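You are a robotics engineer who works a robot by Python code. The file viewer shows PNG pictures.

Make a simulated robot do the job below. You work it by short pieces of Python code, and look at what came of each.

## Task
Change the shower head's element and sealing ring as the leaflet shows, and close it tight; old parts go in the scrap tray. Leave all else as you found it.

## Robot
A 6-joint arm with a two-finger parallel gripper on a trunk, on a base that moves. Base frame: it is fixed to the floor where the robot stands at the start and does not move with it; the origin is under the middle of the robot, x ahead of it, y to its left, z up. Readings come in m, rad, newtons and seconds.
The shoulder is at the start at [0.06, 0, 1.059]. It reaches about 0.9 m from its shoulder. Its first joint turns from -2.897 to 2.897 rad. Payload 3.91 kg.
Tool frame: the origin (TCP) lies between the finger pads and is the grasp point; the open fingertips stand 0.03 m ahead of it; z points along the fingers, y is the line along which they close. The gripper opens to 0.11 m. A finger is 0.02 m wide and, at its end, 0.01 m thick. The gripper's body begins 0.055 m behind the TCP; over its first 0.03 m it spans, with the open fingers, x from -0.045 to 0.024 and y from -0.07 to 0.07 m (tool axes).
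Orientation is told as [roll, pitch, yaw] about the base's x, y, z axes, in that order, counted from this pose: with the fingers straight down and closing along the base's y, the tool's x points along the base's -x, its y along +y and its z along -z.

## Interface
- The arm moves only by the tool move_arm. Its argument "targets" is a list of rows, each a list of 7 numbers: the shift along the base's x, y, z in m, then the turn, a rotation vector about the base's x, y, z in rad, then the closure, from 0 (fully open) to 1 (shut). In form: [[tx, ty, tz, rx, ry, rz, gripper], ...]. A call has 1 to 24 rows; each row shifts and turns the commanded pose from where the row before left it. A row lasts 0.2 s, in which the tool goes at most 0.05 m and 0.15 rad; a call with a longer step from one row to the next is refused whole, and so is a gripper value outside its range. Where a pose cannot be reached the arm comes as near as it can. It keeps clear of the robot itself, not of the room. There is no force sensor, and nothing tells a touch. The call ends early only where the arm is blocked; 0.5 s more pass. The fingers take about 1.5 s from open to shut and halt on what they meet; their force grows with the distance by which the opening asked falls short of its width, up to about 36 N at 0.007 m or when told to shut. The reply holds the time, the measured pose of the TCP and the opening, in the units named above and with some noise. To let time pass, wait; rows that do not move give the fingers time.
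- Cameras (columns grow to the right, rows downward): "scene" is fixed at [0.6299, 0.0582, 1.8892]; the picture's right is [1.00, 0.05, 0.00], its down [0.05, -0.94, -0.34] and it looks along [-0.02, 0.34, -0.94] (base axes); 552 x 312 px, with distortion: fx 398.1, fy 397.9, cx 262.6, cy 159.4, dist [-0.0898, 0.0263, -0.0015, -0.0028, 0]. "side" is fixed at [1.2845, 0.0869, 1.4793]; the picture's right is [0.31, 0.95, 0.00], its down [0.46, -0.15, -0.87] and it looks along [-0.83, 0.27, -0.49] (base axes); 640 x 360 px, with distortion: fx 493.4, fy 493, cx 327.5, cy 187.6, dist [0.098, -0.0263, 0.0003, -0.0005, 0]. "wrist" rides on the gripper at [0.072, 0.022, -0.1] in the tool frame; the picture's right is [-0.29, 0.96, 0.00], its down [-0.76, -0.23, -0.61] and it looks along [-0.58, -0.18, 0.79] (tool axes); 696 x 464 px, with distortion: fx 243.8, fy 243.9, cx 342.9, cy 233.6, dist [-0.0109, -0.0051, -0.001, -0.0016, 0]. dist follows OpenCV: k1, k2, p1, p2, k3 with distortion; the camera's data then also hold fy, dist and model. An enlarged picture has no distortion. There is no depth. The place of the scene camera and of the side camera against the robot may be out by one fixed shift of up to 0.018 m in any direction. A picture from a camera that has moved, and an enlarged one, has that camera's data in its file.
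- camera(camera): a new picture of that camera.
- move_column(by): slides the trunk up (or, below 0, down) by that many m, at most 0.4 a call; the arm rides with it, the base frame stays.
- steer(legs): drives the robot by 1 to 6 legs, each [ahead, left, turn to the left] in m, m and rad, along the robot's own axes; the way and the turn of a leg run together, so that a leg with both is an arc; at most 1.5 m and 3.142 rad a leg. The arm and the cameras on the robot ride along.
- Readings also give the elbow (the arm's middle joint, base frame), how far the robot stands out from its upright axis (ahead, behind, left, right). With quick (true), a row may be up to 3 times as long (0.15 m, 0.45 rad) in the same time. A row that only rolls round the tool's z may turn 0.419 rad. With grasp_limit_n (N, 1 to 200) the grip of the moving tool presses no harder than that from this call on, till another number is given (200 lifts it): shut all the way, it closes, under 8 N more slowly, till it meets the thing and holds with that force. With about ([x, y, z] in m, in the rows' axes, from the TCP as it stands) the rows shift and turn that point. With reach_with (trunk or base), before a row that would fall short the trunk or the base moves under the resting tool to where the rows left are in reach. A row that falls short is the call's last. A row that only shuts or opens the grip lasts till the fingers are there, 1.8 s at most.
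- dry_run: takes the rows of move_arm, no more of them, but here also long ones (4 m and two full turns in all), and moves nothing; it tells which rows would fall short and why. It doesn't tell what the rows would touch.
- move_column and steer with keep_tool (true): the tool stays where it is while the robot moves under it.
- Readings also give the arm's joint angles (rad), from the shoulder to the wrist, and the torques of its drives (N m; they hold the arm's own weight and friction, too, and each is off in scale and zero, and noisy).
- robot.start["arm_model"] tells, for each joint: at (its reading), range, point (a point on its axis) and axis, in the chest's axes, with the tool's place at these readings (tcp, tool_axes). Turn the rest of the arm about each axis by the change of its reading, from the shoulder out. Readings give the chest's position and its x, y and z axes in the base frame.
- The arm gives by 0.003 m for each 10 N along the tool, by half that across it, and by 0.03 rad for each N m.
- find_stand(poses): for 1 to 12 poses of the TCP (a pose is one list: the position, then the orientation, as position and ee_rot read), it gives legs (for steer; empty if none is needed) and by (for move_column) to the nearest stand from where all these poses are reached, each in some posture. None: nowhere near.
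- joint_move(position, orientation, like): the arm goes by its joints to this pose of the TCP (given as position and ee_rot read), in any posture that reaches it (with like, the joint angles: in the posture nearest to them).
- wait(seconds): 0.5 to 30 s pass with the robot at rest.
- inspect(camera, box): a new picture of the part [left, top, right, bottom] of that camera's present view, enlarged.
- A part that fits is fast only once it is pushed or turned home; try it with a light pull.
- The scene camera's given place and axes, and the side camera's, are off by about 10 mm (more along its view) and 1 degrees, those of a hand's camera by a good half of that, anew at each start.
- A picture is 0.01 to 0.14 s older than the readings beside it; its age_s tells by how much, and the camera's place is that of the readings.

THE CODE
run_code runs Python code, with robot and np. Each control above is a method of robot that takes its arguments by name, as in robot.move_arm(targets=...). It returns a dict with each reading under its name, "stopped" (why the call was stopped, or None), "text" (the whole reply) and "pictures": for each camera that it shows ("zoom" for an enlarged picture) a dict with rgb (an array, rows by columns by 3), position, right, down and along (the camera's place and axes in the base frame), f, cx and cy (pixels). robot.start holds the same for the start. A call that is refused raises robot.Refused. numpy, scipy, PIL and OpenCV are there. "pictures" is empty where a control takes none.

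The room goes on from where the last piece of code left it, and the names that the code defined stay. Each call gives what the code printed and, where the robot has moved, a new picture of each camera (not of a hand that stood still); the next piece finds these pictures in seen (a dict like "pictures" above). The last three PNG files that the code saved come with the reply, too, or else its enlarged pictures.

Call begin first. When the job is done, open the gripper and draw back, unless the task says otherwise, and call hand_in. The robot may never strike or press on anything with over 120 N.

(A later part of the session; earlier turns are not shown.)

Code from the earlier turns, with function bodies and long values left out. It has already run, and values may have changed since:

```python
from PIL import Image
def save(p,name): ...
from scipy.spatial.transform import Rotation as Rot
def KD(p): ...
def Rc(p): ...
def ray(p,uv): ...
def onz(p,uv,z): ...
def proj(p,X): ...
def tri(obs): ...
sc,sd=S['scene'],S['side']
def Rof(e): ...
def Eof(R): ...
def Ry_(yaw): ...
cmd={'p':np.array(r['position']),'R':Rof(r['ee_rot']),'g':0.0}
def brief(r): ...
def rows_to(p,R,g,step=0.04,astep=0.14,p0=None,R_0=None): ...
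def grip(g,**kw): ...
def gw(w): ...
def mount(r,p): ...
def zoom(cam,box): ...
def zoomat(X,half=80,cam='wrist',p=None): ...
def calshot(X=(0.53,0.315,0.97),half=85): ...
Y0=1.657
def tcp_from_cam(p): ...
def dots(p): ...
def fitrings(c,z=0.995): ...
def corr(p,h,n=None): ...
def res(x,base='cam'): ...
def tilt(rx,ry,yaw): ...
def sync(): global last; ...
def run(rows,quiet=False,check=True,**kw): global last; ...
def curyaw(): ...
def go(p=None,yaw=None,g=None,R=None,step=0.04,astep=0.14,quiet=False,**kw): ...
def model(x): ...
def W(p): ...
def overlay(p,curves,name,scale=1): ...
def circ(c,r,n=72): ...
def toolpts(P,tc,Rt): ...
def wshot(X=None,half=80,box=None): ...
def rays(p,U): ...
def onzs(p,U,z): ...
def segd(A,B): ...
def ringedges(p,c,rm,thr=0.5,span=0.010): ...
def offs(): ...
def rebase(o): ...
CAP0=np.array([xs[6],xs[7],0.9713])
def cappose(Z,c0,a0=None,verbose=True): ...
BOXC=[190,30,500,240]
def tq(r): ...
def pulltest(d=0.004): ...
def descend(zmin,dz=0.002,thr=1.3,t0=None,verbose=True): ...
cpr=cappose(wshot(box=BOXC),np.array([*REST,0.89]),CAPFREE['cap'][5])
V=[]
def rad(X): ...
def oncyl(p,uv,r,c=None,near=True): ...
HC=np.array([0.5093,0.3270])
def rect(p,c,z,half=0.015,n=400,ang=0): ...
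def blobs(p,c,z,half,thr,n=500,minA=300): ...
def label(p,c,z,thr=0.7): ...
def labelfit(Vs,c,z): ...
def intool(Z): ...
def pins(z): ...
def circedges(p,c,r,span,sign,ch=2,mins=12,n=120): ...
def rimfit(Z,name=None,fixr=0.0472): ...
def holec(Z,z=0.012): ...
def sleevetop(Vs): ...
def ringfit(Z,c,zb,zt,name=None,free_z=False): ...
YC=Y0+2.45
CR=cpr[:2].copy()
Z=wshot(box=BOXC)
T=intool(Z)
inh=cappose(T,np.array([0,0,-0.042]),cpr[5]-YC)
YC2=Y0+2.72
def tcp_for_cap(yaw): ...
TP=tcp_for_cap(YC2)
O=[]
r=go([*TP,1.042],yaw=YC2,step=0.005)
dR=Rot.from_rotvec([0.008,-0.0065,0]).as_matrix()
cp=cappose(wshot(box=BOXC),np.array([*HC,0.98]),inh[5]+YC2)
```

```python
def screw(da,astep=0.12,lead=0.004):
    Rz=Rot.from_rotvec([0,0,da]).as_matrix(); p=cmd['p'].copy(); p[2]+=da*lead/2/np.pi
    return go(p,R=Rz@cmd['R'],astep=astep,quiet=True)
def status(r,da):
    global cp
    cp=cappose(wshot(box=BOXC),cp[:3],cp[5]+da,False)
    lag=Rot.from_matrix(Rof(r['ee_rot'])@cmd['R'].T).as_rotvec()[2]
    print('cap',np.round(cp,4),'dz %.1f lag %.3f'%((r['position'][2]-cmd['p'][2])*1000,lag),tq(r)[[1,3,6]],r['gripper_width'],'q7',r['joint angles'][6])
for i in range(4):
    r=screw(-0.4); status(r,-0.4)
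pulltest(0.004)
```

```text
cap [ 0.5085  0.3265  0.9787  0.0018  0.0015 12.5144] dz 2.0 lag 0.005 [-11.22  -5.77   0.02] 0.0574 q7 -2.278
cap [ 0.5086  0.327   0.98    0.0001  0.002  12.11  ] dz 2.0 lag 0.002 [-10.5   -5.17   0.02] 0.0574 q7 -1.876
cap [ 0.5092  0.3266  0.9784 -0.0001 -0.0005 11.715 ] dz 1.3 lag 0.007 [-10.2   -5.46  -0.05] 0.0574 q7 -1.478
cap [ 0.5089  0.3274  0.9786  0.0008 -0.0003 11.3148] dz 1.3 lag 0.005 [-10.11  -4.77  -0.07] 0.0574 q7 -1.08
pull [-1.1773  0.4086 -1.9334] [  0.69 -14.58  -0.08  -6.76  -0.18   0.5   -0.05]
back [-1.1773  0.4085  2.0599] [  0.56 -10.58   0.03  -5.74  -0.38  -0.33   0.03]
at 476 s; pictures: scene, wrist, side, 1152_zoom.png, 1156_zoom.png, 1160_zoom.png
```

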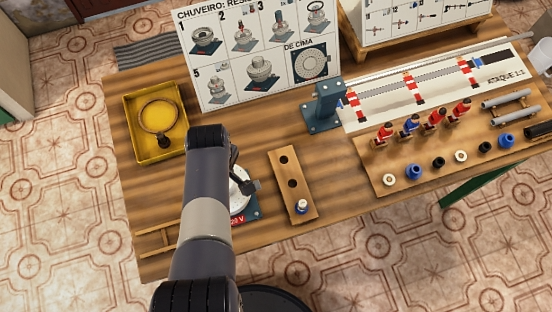

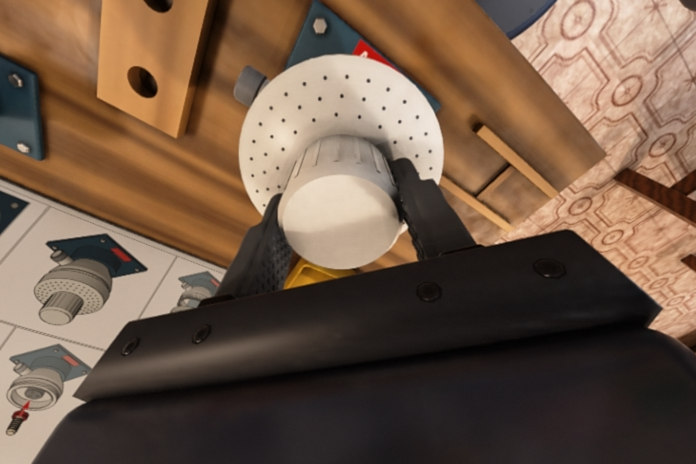

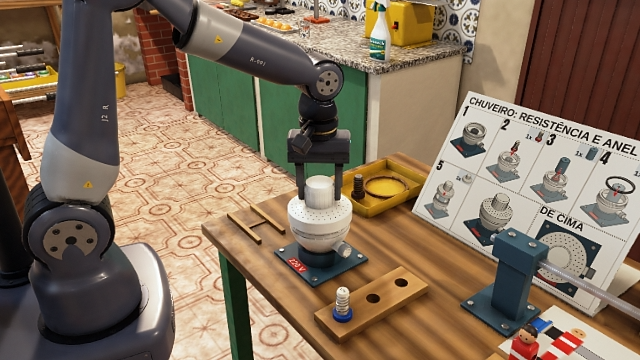

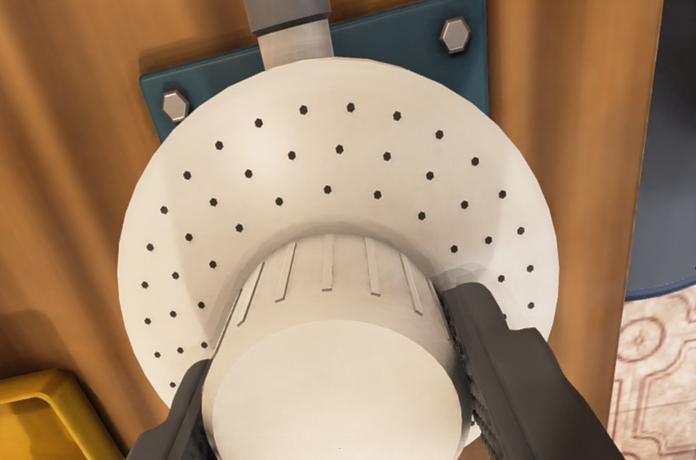

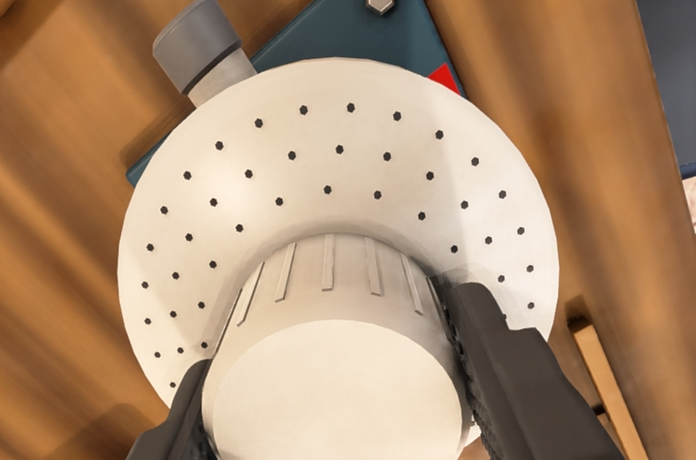

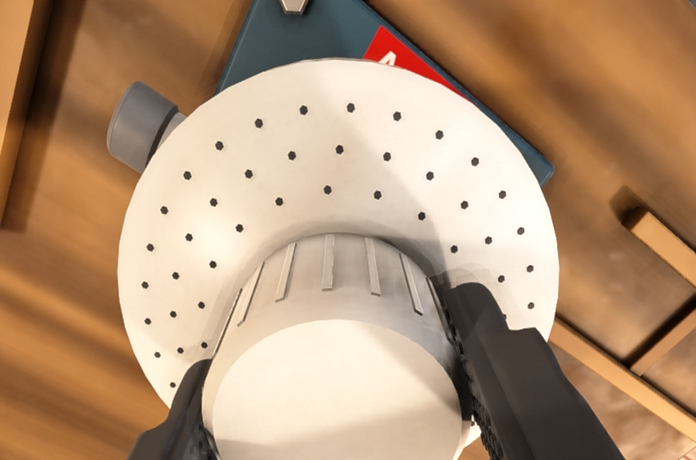

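```python
go(cmd['p']+[0,0,0.001],quiet=True)
for i in range(4):
    r=screw(-0.95); status(r,-0.95)
def regrip(yaw):
    grip(gw(0.085),quiet=True)
    go([*HC,cmd['p'][2]+0.001],yaw=Y0,quiet=True); go([*HC,cmd['p'][2]],yaw=yaw,quiet=True)
    Z=wshot(box=BOXC); c=cappose(Z,cp[:3],cp[5]); d=c[:3]-Z['tc']+[0,0,0.042]; print('regrip offset',d*1000)
    go(cmd['p']+d,quiet=True)
    r=grip(1.0,quiet=True); status(r,0)
regrip(Y0+2.75)
for i in range(6):
    r=screw(-0.91); status(r,-0.91)
save(zoom('side',[270,160,380,280]),'c.png')
```

```text
cap [ 0.51    0.3285  0.9786  0.0011 -0.0006 10.3657] dz 2.2 lag 0.007 [-11.23  -4.96   0.02] 0.0574 q7 -0.134
cap [ 0.509   0.3268  0.9769 -0.0008 -0.001   9.4108] dz 0.2 lag 0.002 [-10.92  -4.4    0.02] 0.0574 q7 0.819
cap [ 0.5096  0.3276  0.9768 -0.002  -0.0009  8.4656] dz 1.5 lag 0.008 [-11.28  -5.41  -0.01] 0.0574 q7 1.765
cap [ 0.509   0.3263  0.9762 -0.0005  0.      7.5144] dz 0.4 lag 0.006 [-11.44  -5.35  -0.02] 0.0574 q7 2.719
cap [ 0.5086  0.3264  0.9769  0.0005 -0.0011  7.5142] n 34 / 34 rms 0.23
regrip offset [-0.7393 -0.3699  1.8654]
cap [ 0.5088  0.3269  0.9755 -0.0005  0.0007  7.5124] dz -2.1 lag 0.007 [-12.19  -6.35  -0.1 ] 0.0557 q7 -2.716
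cap [0.5098 0.3269 0.9757 0.0007 0.     6.6023] dz -2.1 lag 0.007 [-12.2   -6.12  -0.05] 0.0557 q7 -1.808
cap [0.5089 0.328  0.9747 0.0025 0.0002 5.6902] dz -2.3 lag 0.004 [-11.68  -4.81   0.02] 0.0557 q7 -0.892
cap [ 0.5092  0.3275  0.9744 -0.0001 -0.0012  4.7789] dz -2.2 lag 0.005 [-10.76  -4.26   0.02] 0.0557 q7 0.026
cap [ 0.5095  0.3274  0.9736 -0.0014 -0.001   3.8683] dz -1.8 lag 0.002 [-10.83  -4.28  -0.02] 0.0557 q7 0.939
cap [ 0.5095  0.3273  0.9732 -0.002  -0.0007  2.9589] dz -2.3 lag 0.003 [-11.22  -4.85  -0.01] 0.0557 q7 1.847
cap [ 0.5092  0.3263  0.9727 -0.0014  0.0012  2.0465] dz -2.6 lag 0.001 [-10.54  -5.53  -0.07] 0.0557 q7 2.752
at 508 s; pictures: scene, wrist, side, c.png
```

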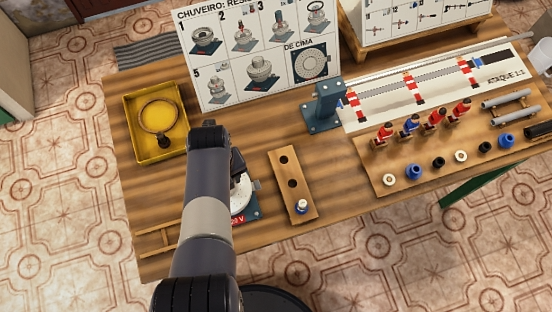

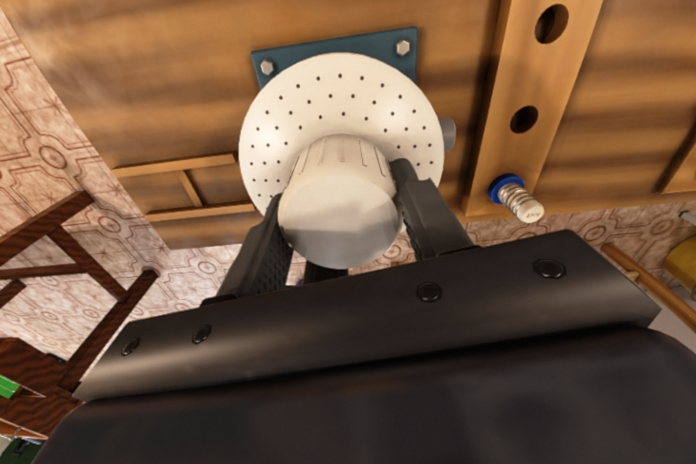

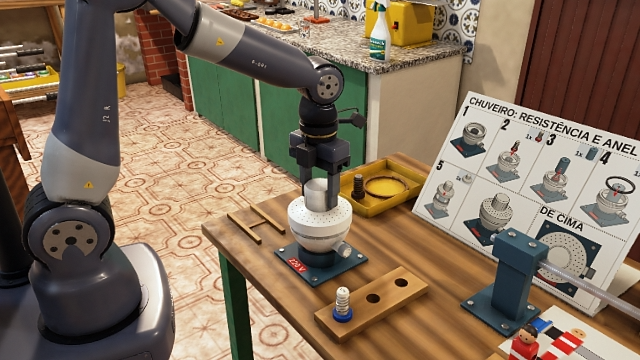

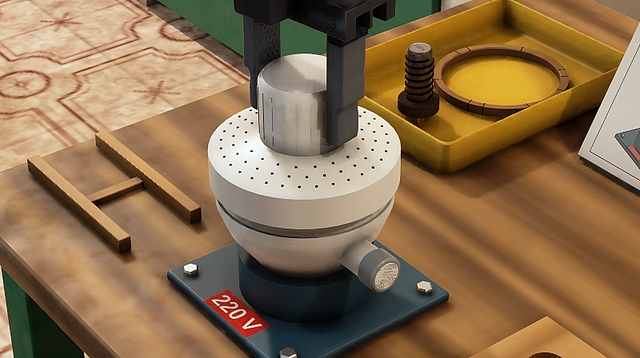

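```python
regrip(Y0+1.6)
for da in(-0.7,-0.6,-0.3,-0.15,-0.1,-0.1,-0.08):
    r=screw(da,astep=0.08); status(r,da)
    if r['joint torques'][6]>0.7: break
```

```text
cap [ 0.5087  0.3278  0.9732  0.0001 -0.0001  2.0453] n 41 / 42 rms 0.25
regrip offset [0.1648 0.9963 1.1935]
cap [ 0.5088  0.3269  0.9726  0.0026 -0.0004  2.0484] dz -3.7 lag 0.001 [-11.73  -6.74  -0.02] 0.0564 q7 -1.555
cap [0.5087 0.3271 0.9724 0.002  0.0003 1.3571] dz -3.8 lag 0.008 [-12.62  -5.82   0.01] 0.0564 q7 -0.862
cap [ 0.5092  0.3279  0.9719  0.0006 -0.0018  0.7478] dz -3.9 lag 0.000 [-13.71  -6.83   0.02] 0.0563 q7 -0.255
cap [ 0.5088  0.3274  0.9721 -0.0006  0.0002  0.4593] dz -3.9 lag 0.010 [-13.51  -7.39   0.22] 0.0563 q7 0.033
cap [ 0.5092  0.3281  0.9716 -0.0005  0.0002  0.3041] dz -3.9 lag 0.006 [-13.43  -7.32  -0.02] 0.0563 q7 0.188
cap [ 0.5088  0.3276  0.9714 -0.0024 -0.0005  0.2072] dz -4.0 lag 0.008 [-13.15  -7.69  -0.02] 0.0563 q7 0.288
cap [0.5094 0.3277 0.9718 0.001  0.0009 0.1395] dz -3.9 lag 0.028 [-13.55  -6.61   0.65] 0.0563 q7 0.37
cap [ 0.5094  0.3277  0.972   0.0002 -0.0006  0.1403] dz -3.2 lag 0.037 [-13.05  -6.55   0.97] 0.0554 q7 0.44
at 525 s; pictures: scene, wrist, side, 1255_zoom.png, 1259_zoom.png, 1263_zoom.png
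```

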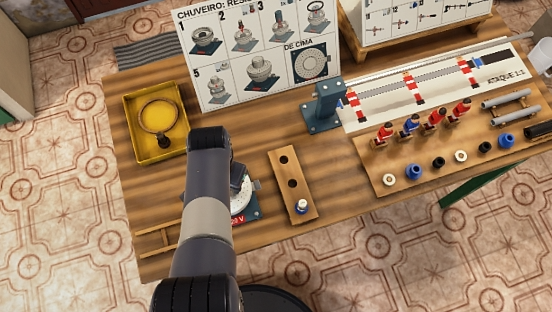

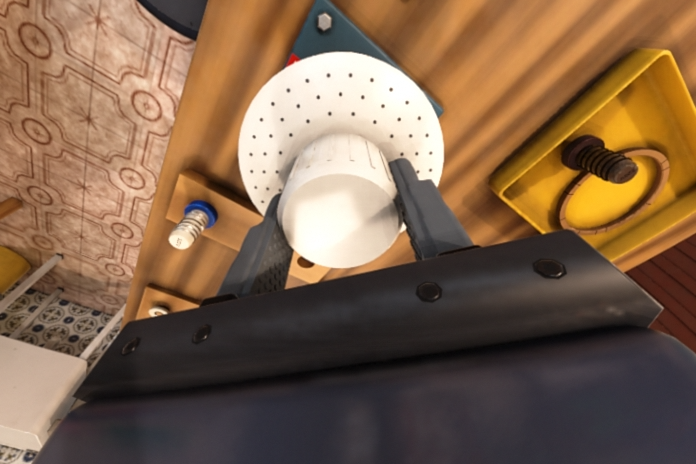

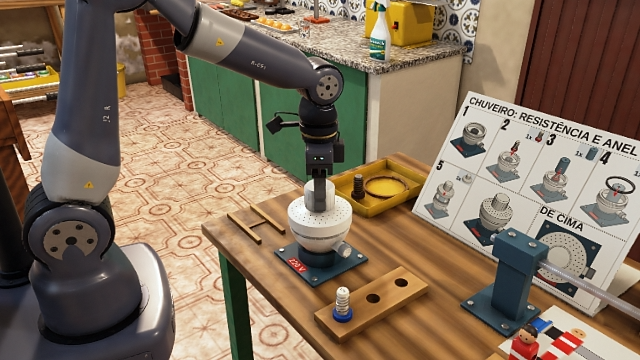

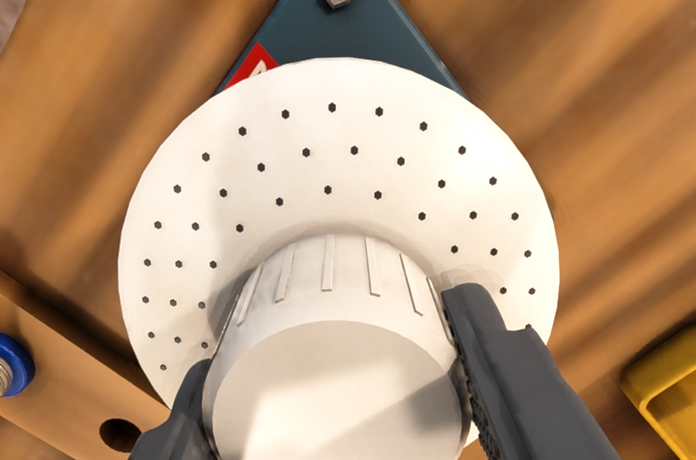

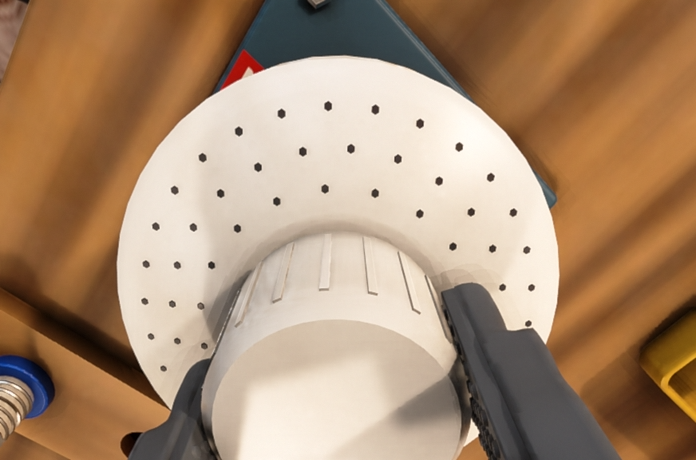

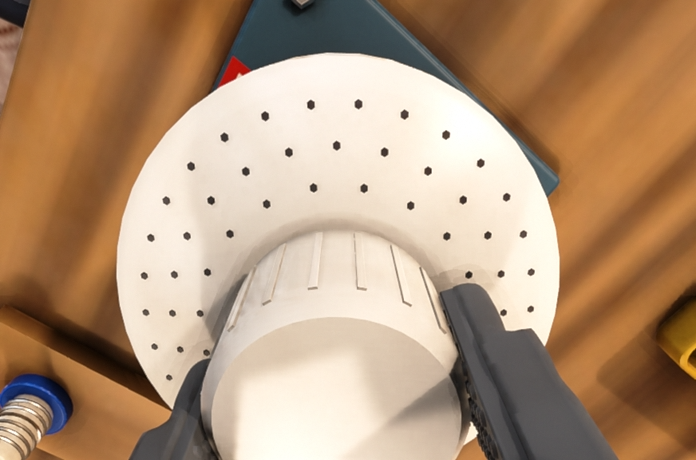

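```python
for da in(-0.06,-0.06,-0.06):
    r=screw(da,astep=0.03,lead=0); status(r,0)
```

```text
cap [ 0.51    0.3273  0.9715  0.0008 -0.0007  0.1385] dz -3.3 lag 0.060 [-13.22  -6.13   1.58] 0.0559 q7 0.476
cap [ 0.51    0.3267  0.9718 -0.0023 -0.0006  0.1342] dz -3.3 lag 0.059 [-12.94  -6.69   1.45] 0.0569 q7 0.539
cap [ 0.5087  0.3281  0.9719 -0.0006 -0.0009  0.1363] dz -3.6 lag 0.045 [-13.54  -6.98   1.15] 0.0575 q7 0.613
at 527 s; pictures: scene, wrist, side, 1268_zoom.png, 1272_zoom.png, 1276_zoom.png
```

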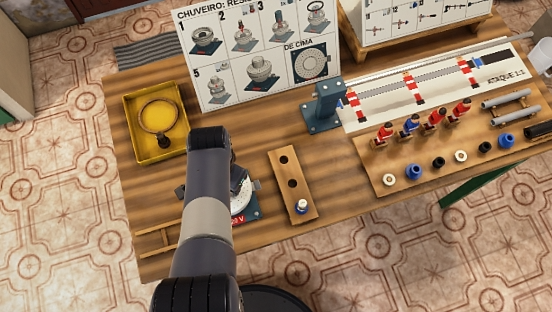

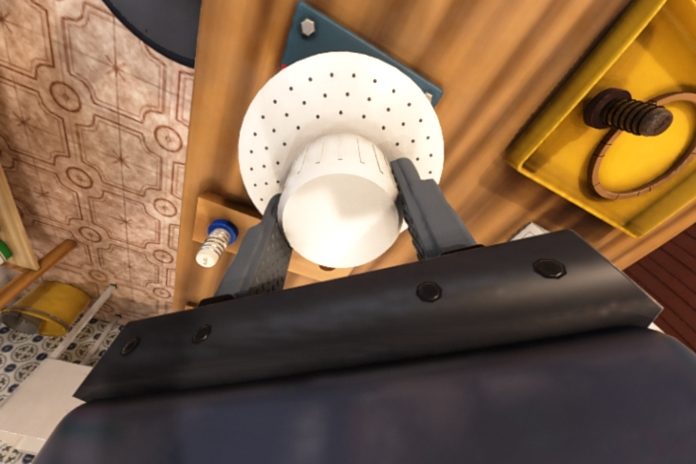

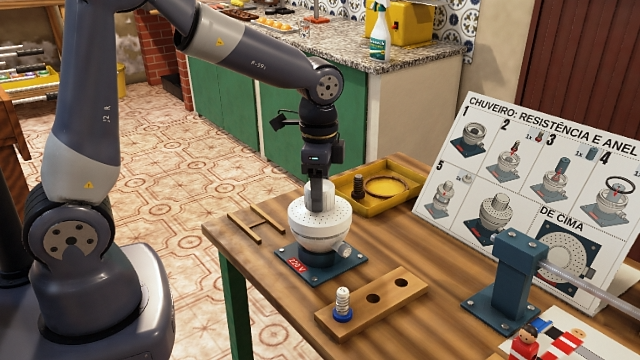

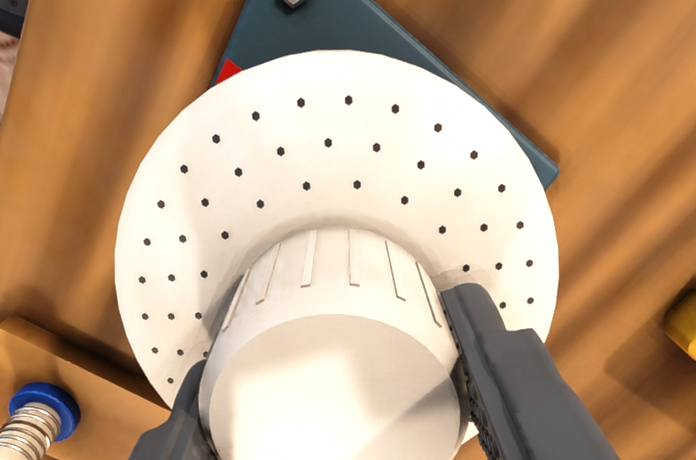

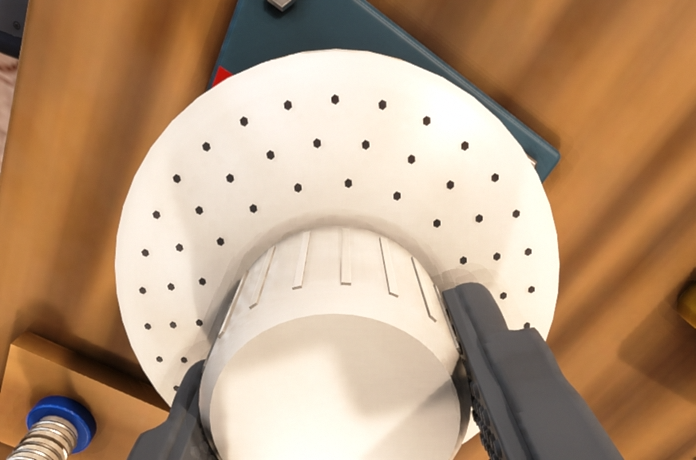

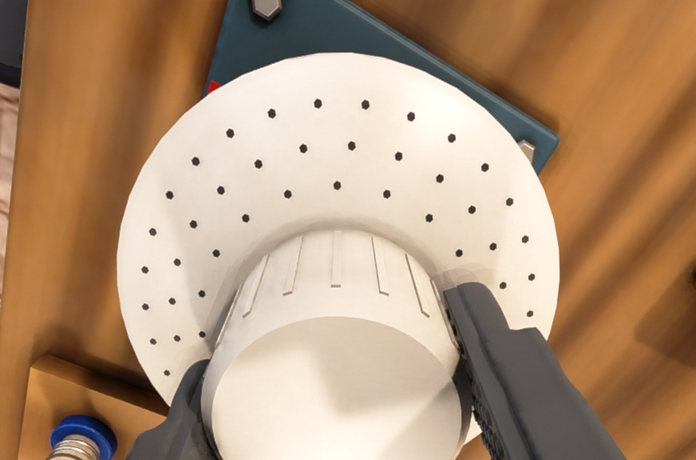

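```python
grip(0.0)
go(cmd['p']+[0,0,0.11],step=0.015,quiet=True)
go([*HC,1.125],yaw=Y0,quiet=True)
Z=wshot([*HC,0.97],85); cp=cappose(Z,CAP0,0.136)
go([0.60,0.13,1.22],quiet=True)
robot.wait(seconds=2)
save(zoom('side',[265,170,385,295]),'a.png')
save(zoom('side',[215,140,445,345]),'b.png')
s1=robot.camera(camera='scene')['pictures']['scene']; s2=robot.camera(camera='side')['pictures']['side']
a=np.hstack([np.asarray(sc['rgb']),np.asarray(s1['rgb'])]).astype(np.uint8)
d=np.abs(np.asarray(sc['rgb']).astype(int)-np.asarray(s1['rgb'])).astype(np.uint8); d2=np.abs(np.asarray(sd['rgb']).astype(int)-np.asarray(s2['rgb'])).astype(np.uint8)
out=np.zeros((312+360,1200,3),np.uint8); out[:312,:1104]=a; out[312:624,:552]=np.clip(d.astype(int)*3,0,255); out[312:,560:]=np.clip(d2.astype(int)*3,0,255)
Image.fromarray(out).save('c.png')
```

```text
t 528.1 p [0.5095 0.3273 1.0144] e [-0.003 -0.006  1.051] w 0.1097 q [-0.051  0.438  0.     1.611 -0.005  1.091  0.656] stop None
cap [ 0.509   0.3271  0.9708 -0.0007 -0.0013  0.1395] n 64 / 64 rms 0.03
at 536 s; pictures: scene, wrist, side, a.png, b.png, c.png
```

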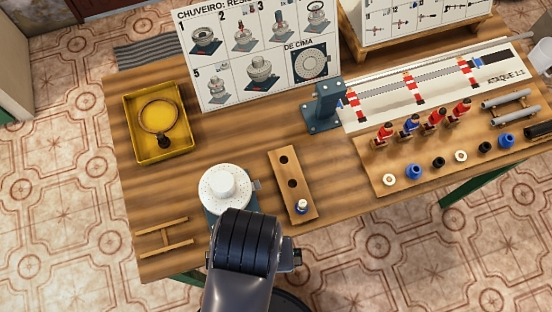

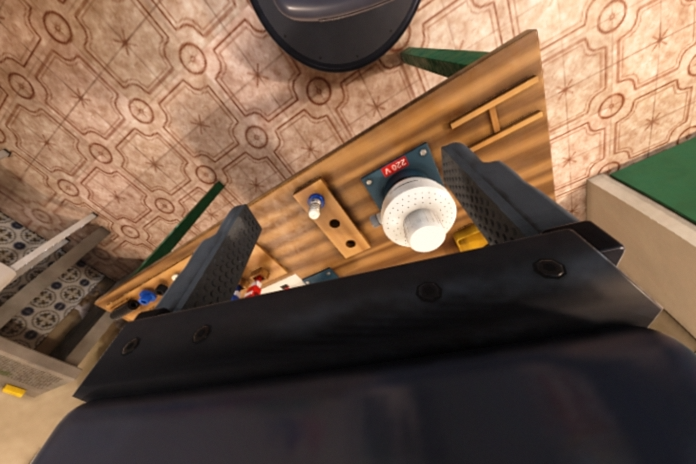

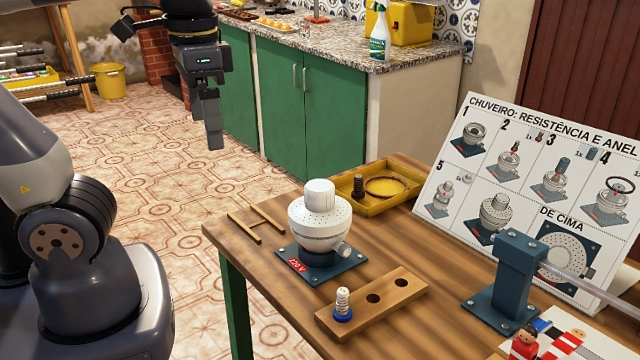

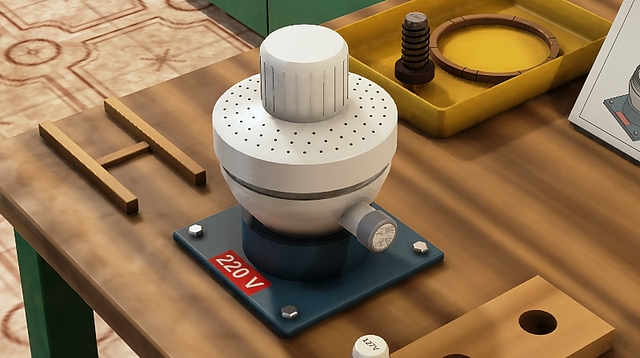

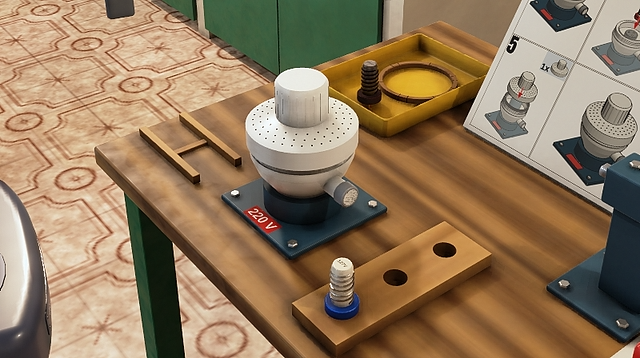

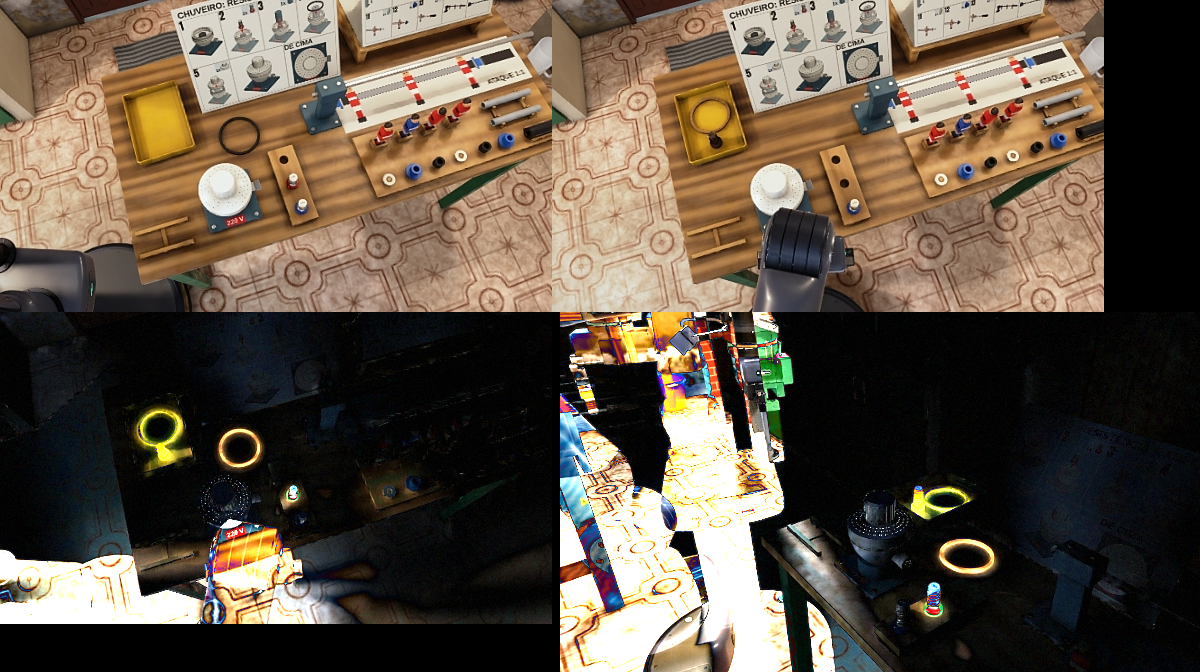

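Request:
hand_in()

```text
Handed in.
```

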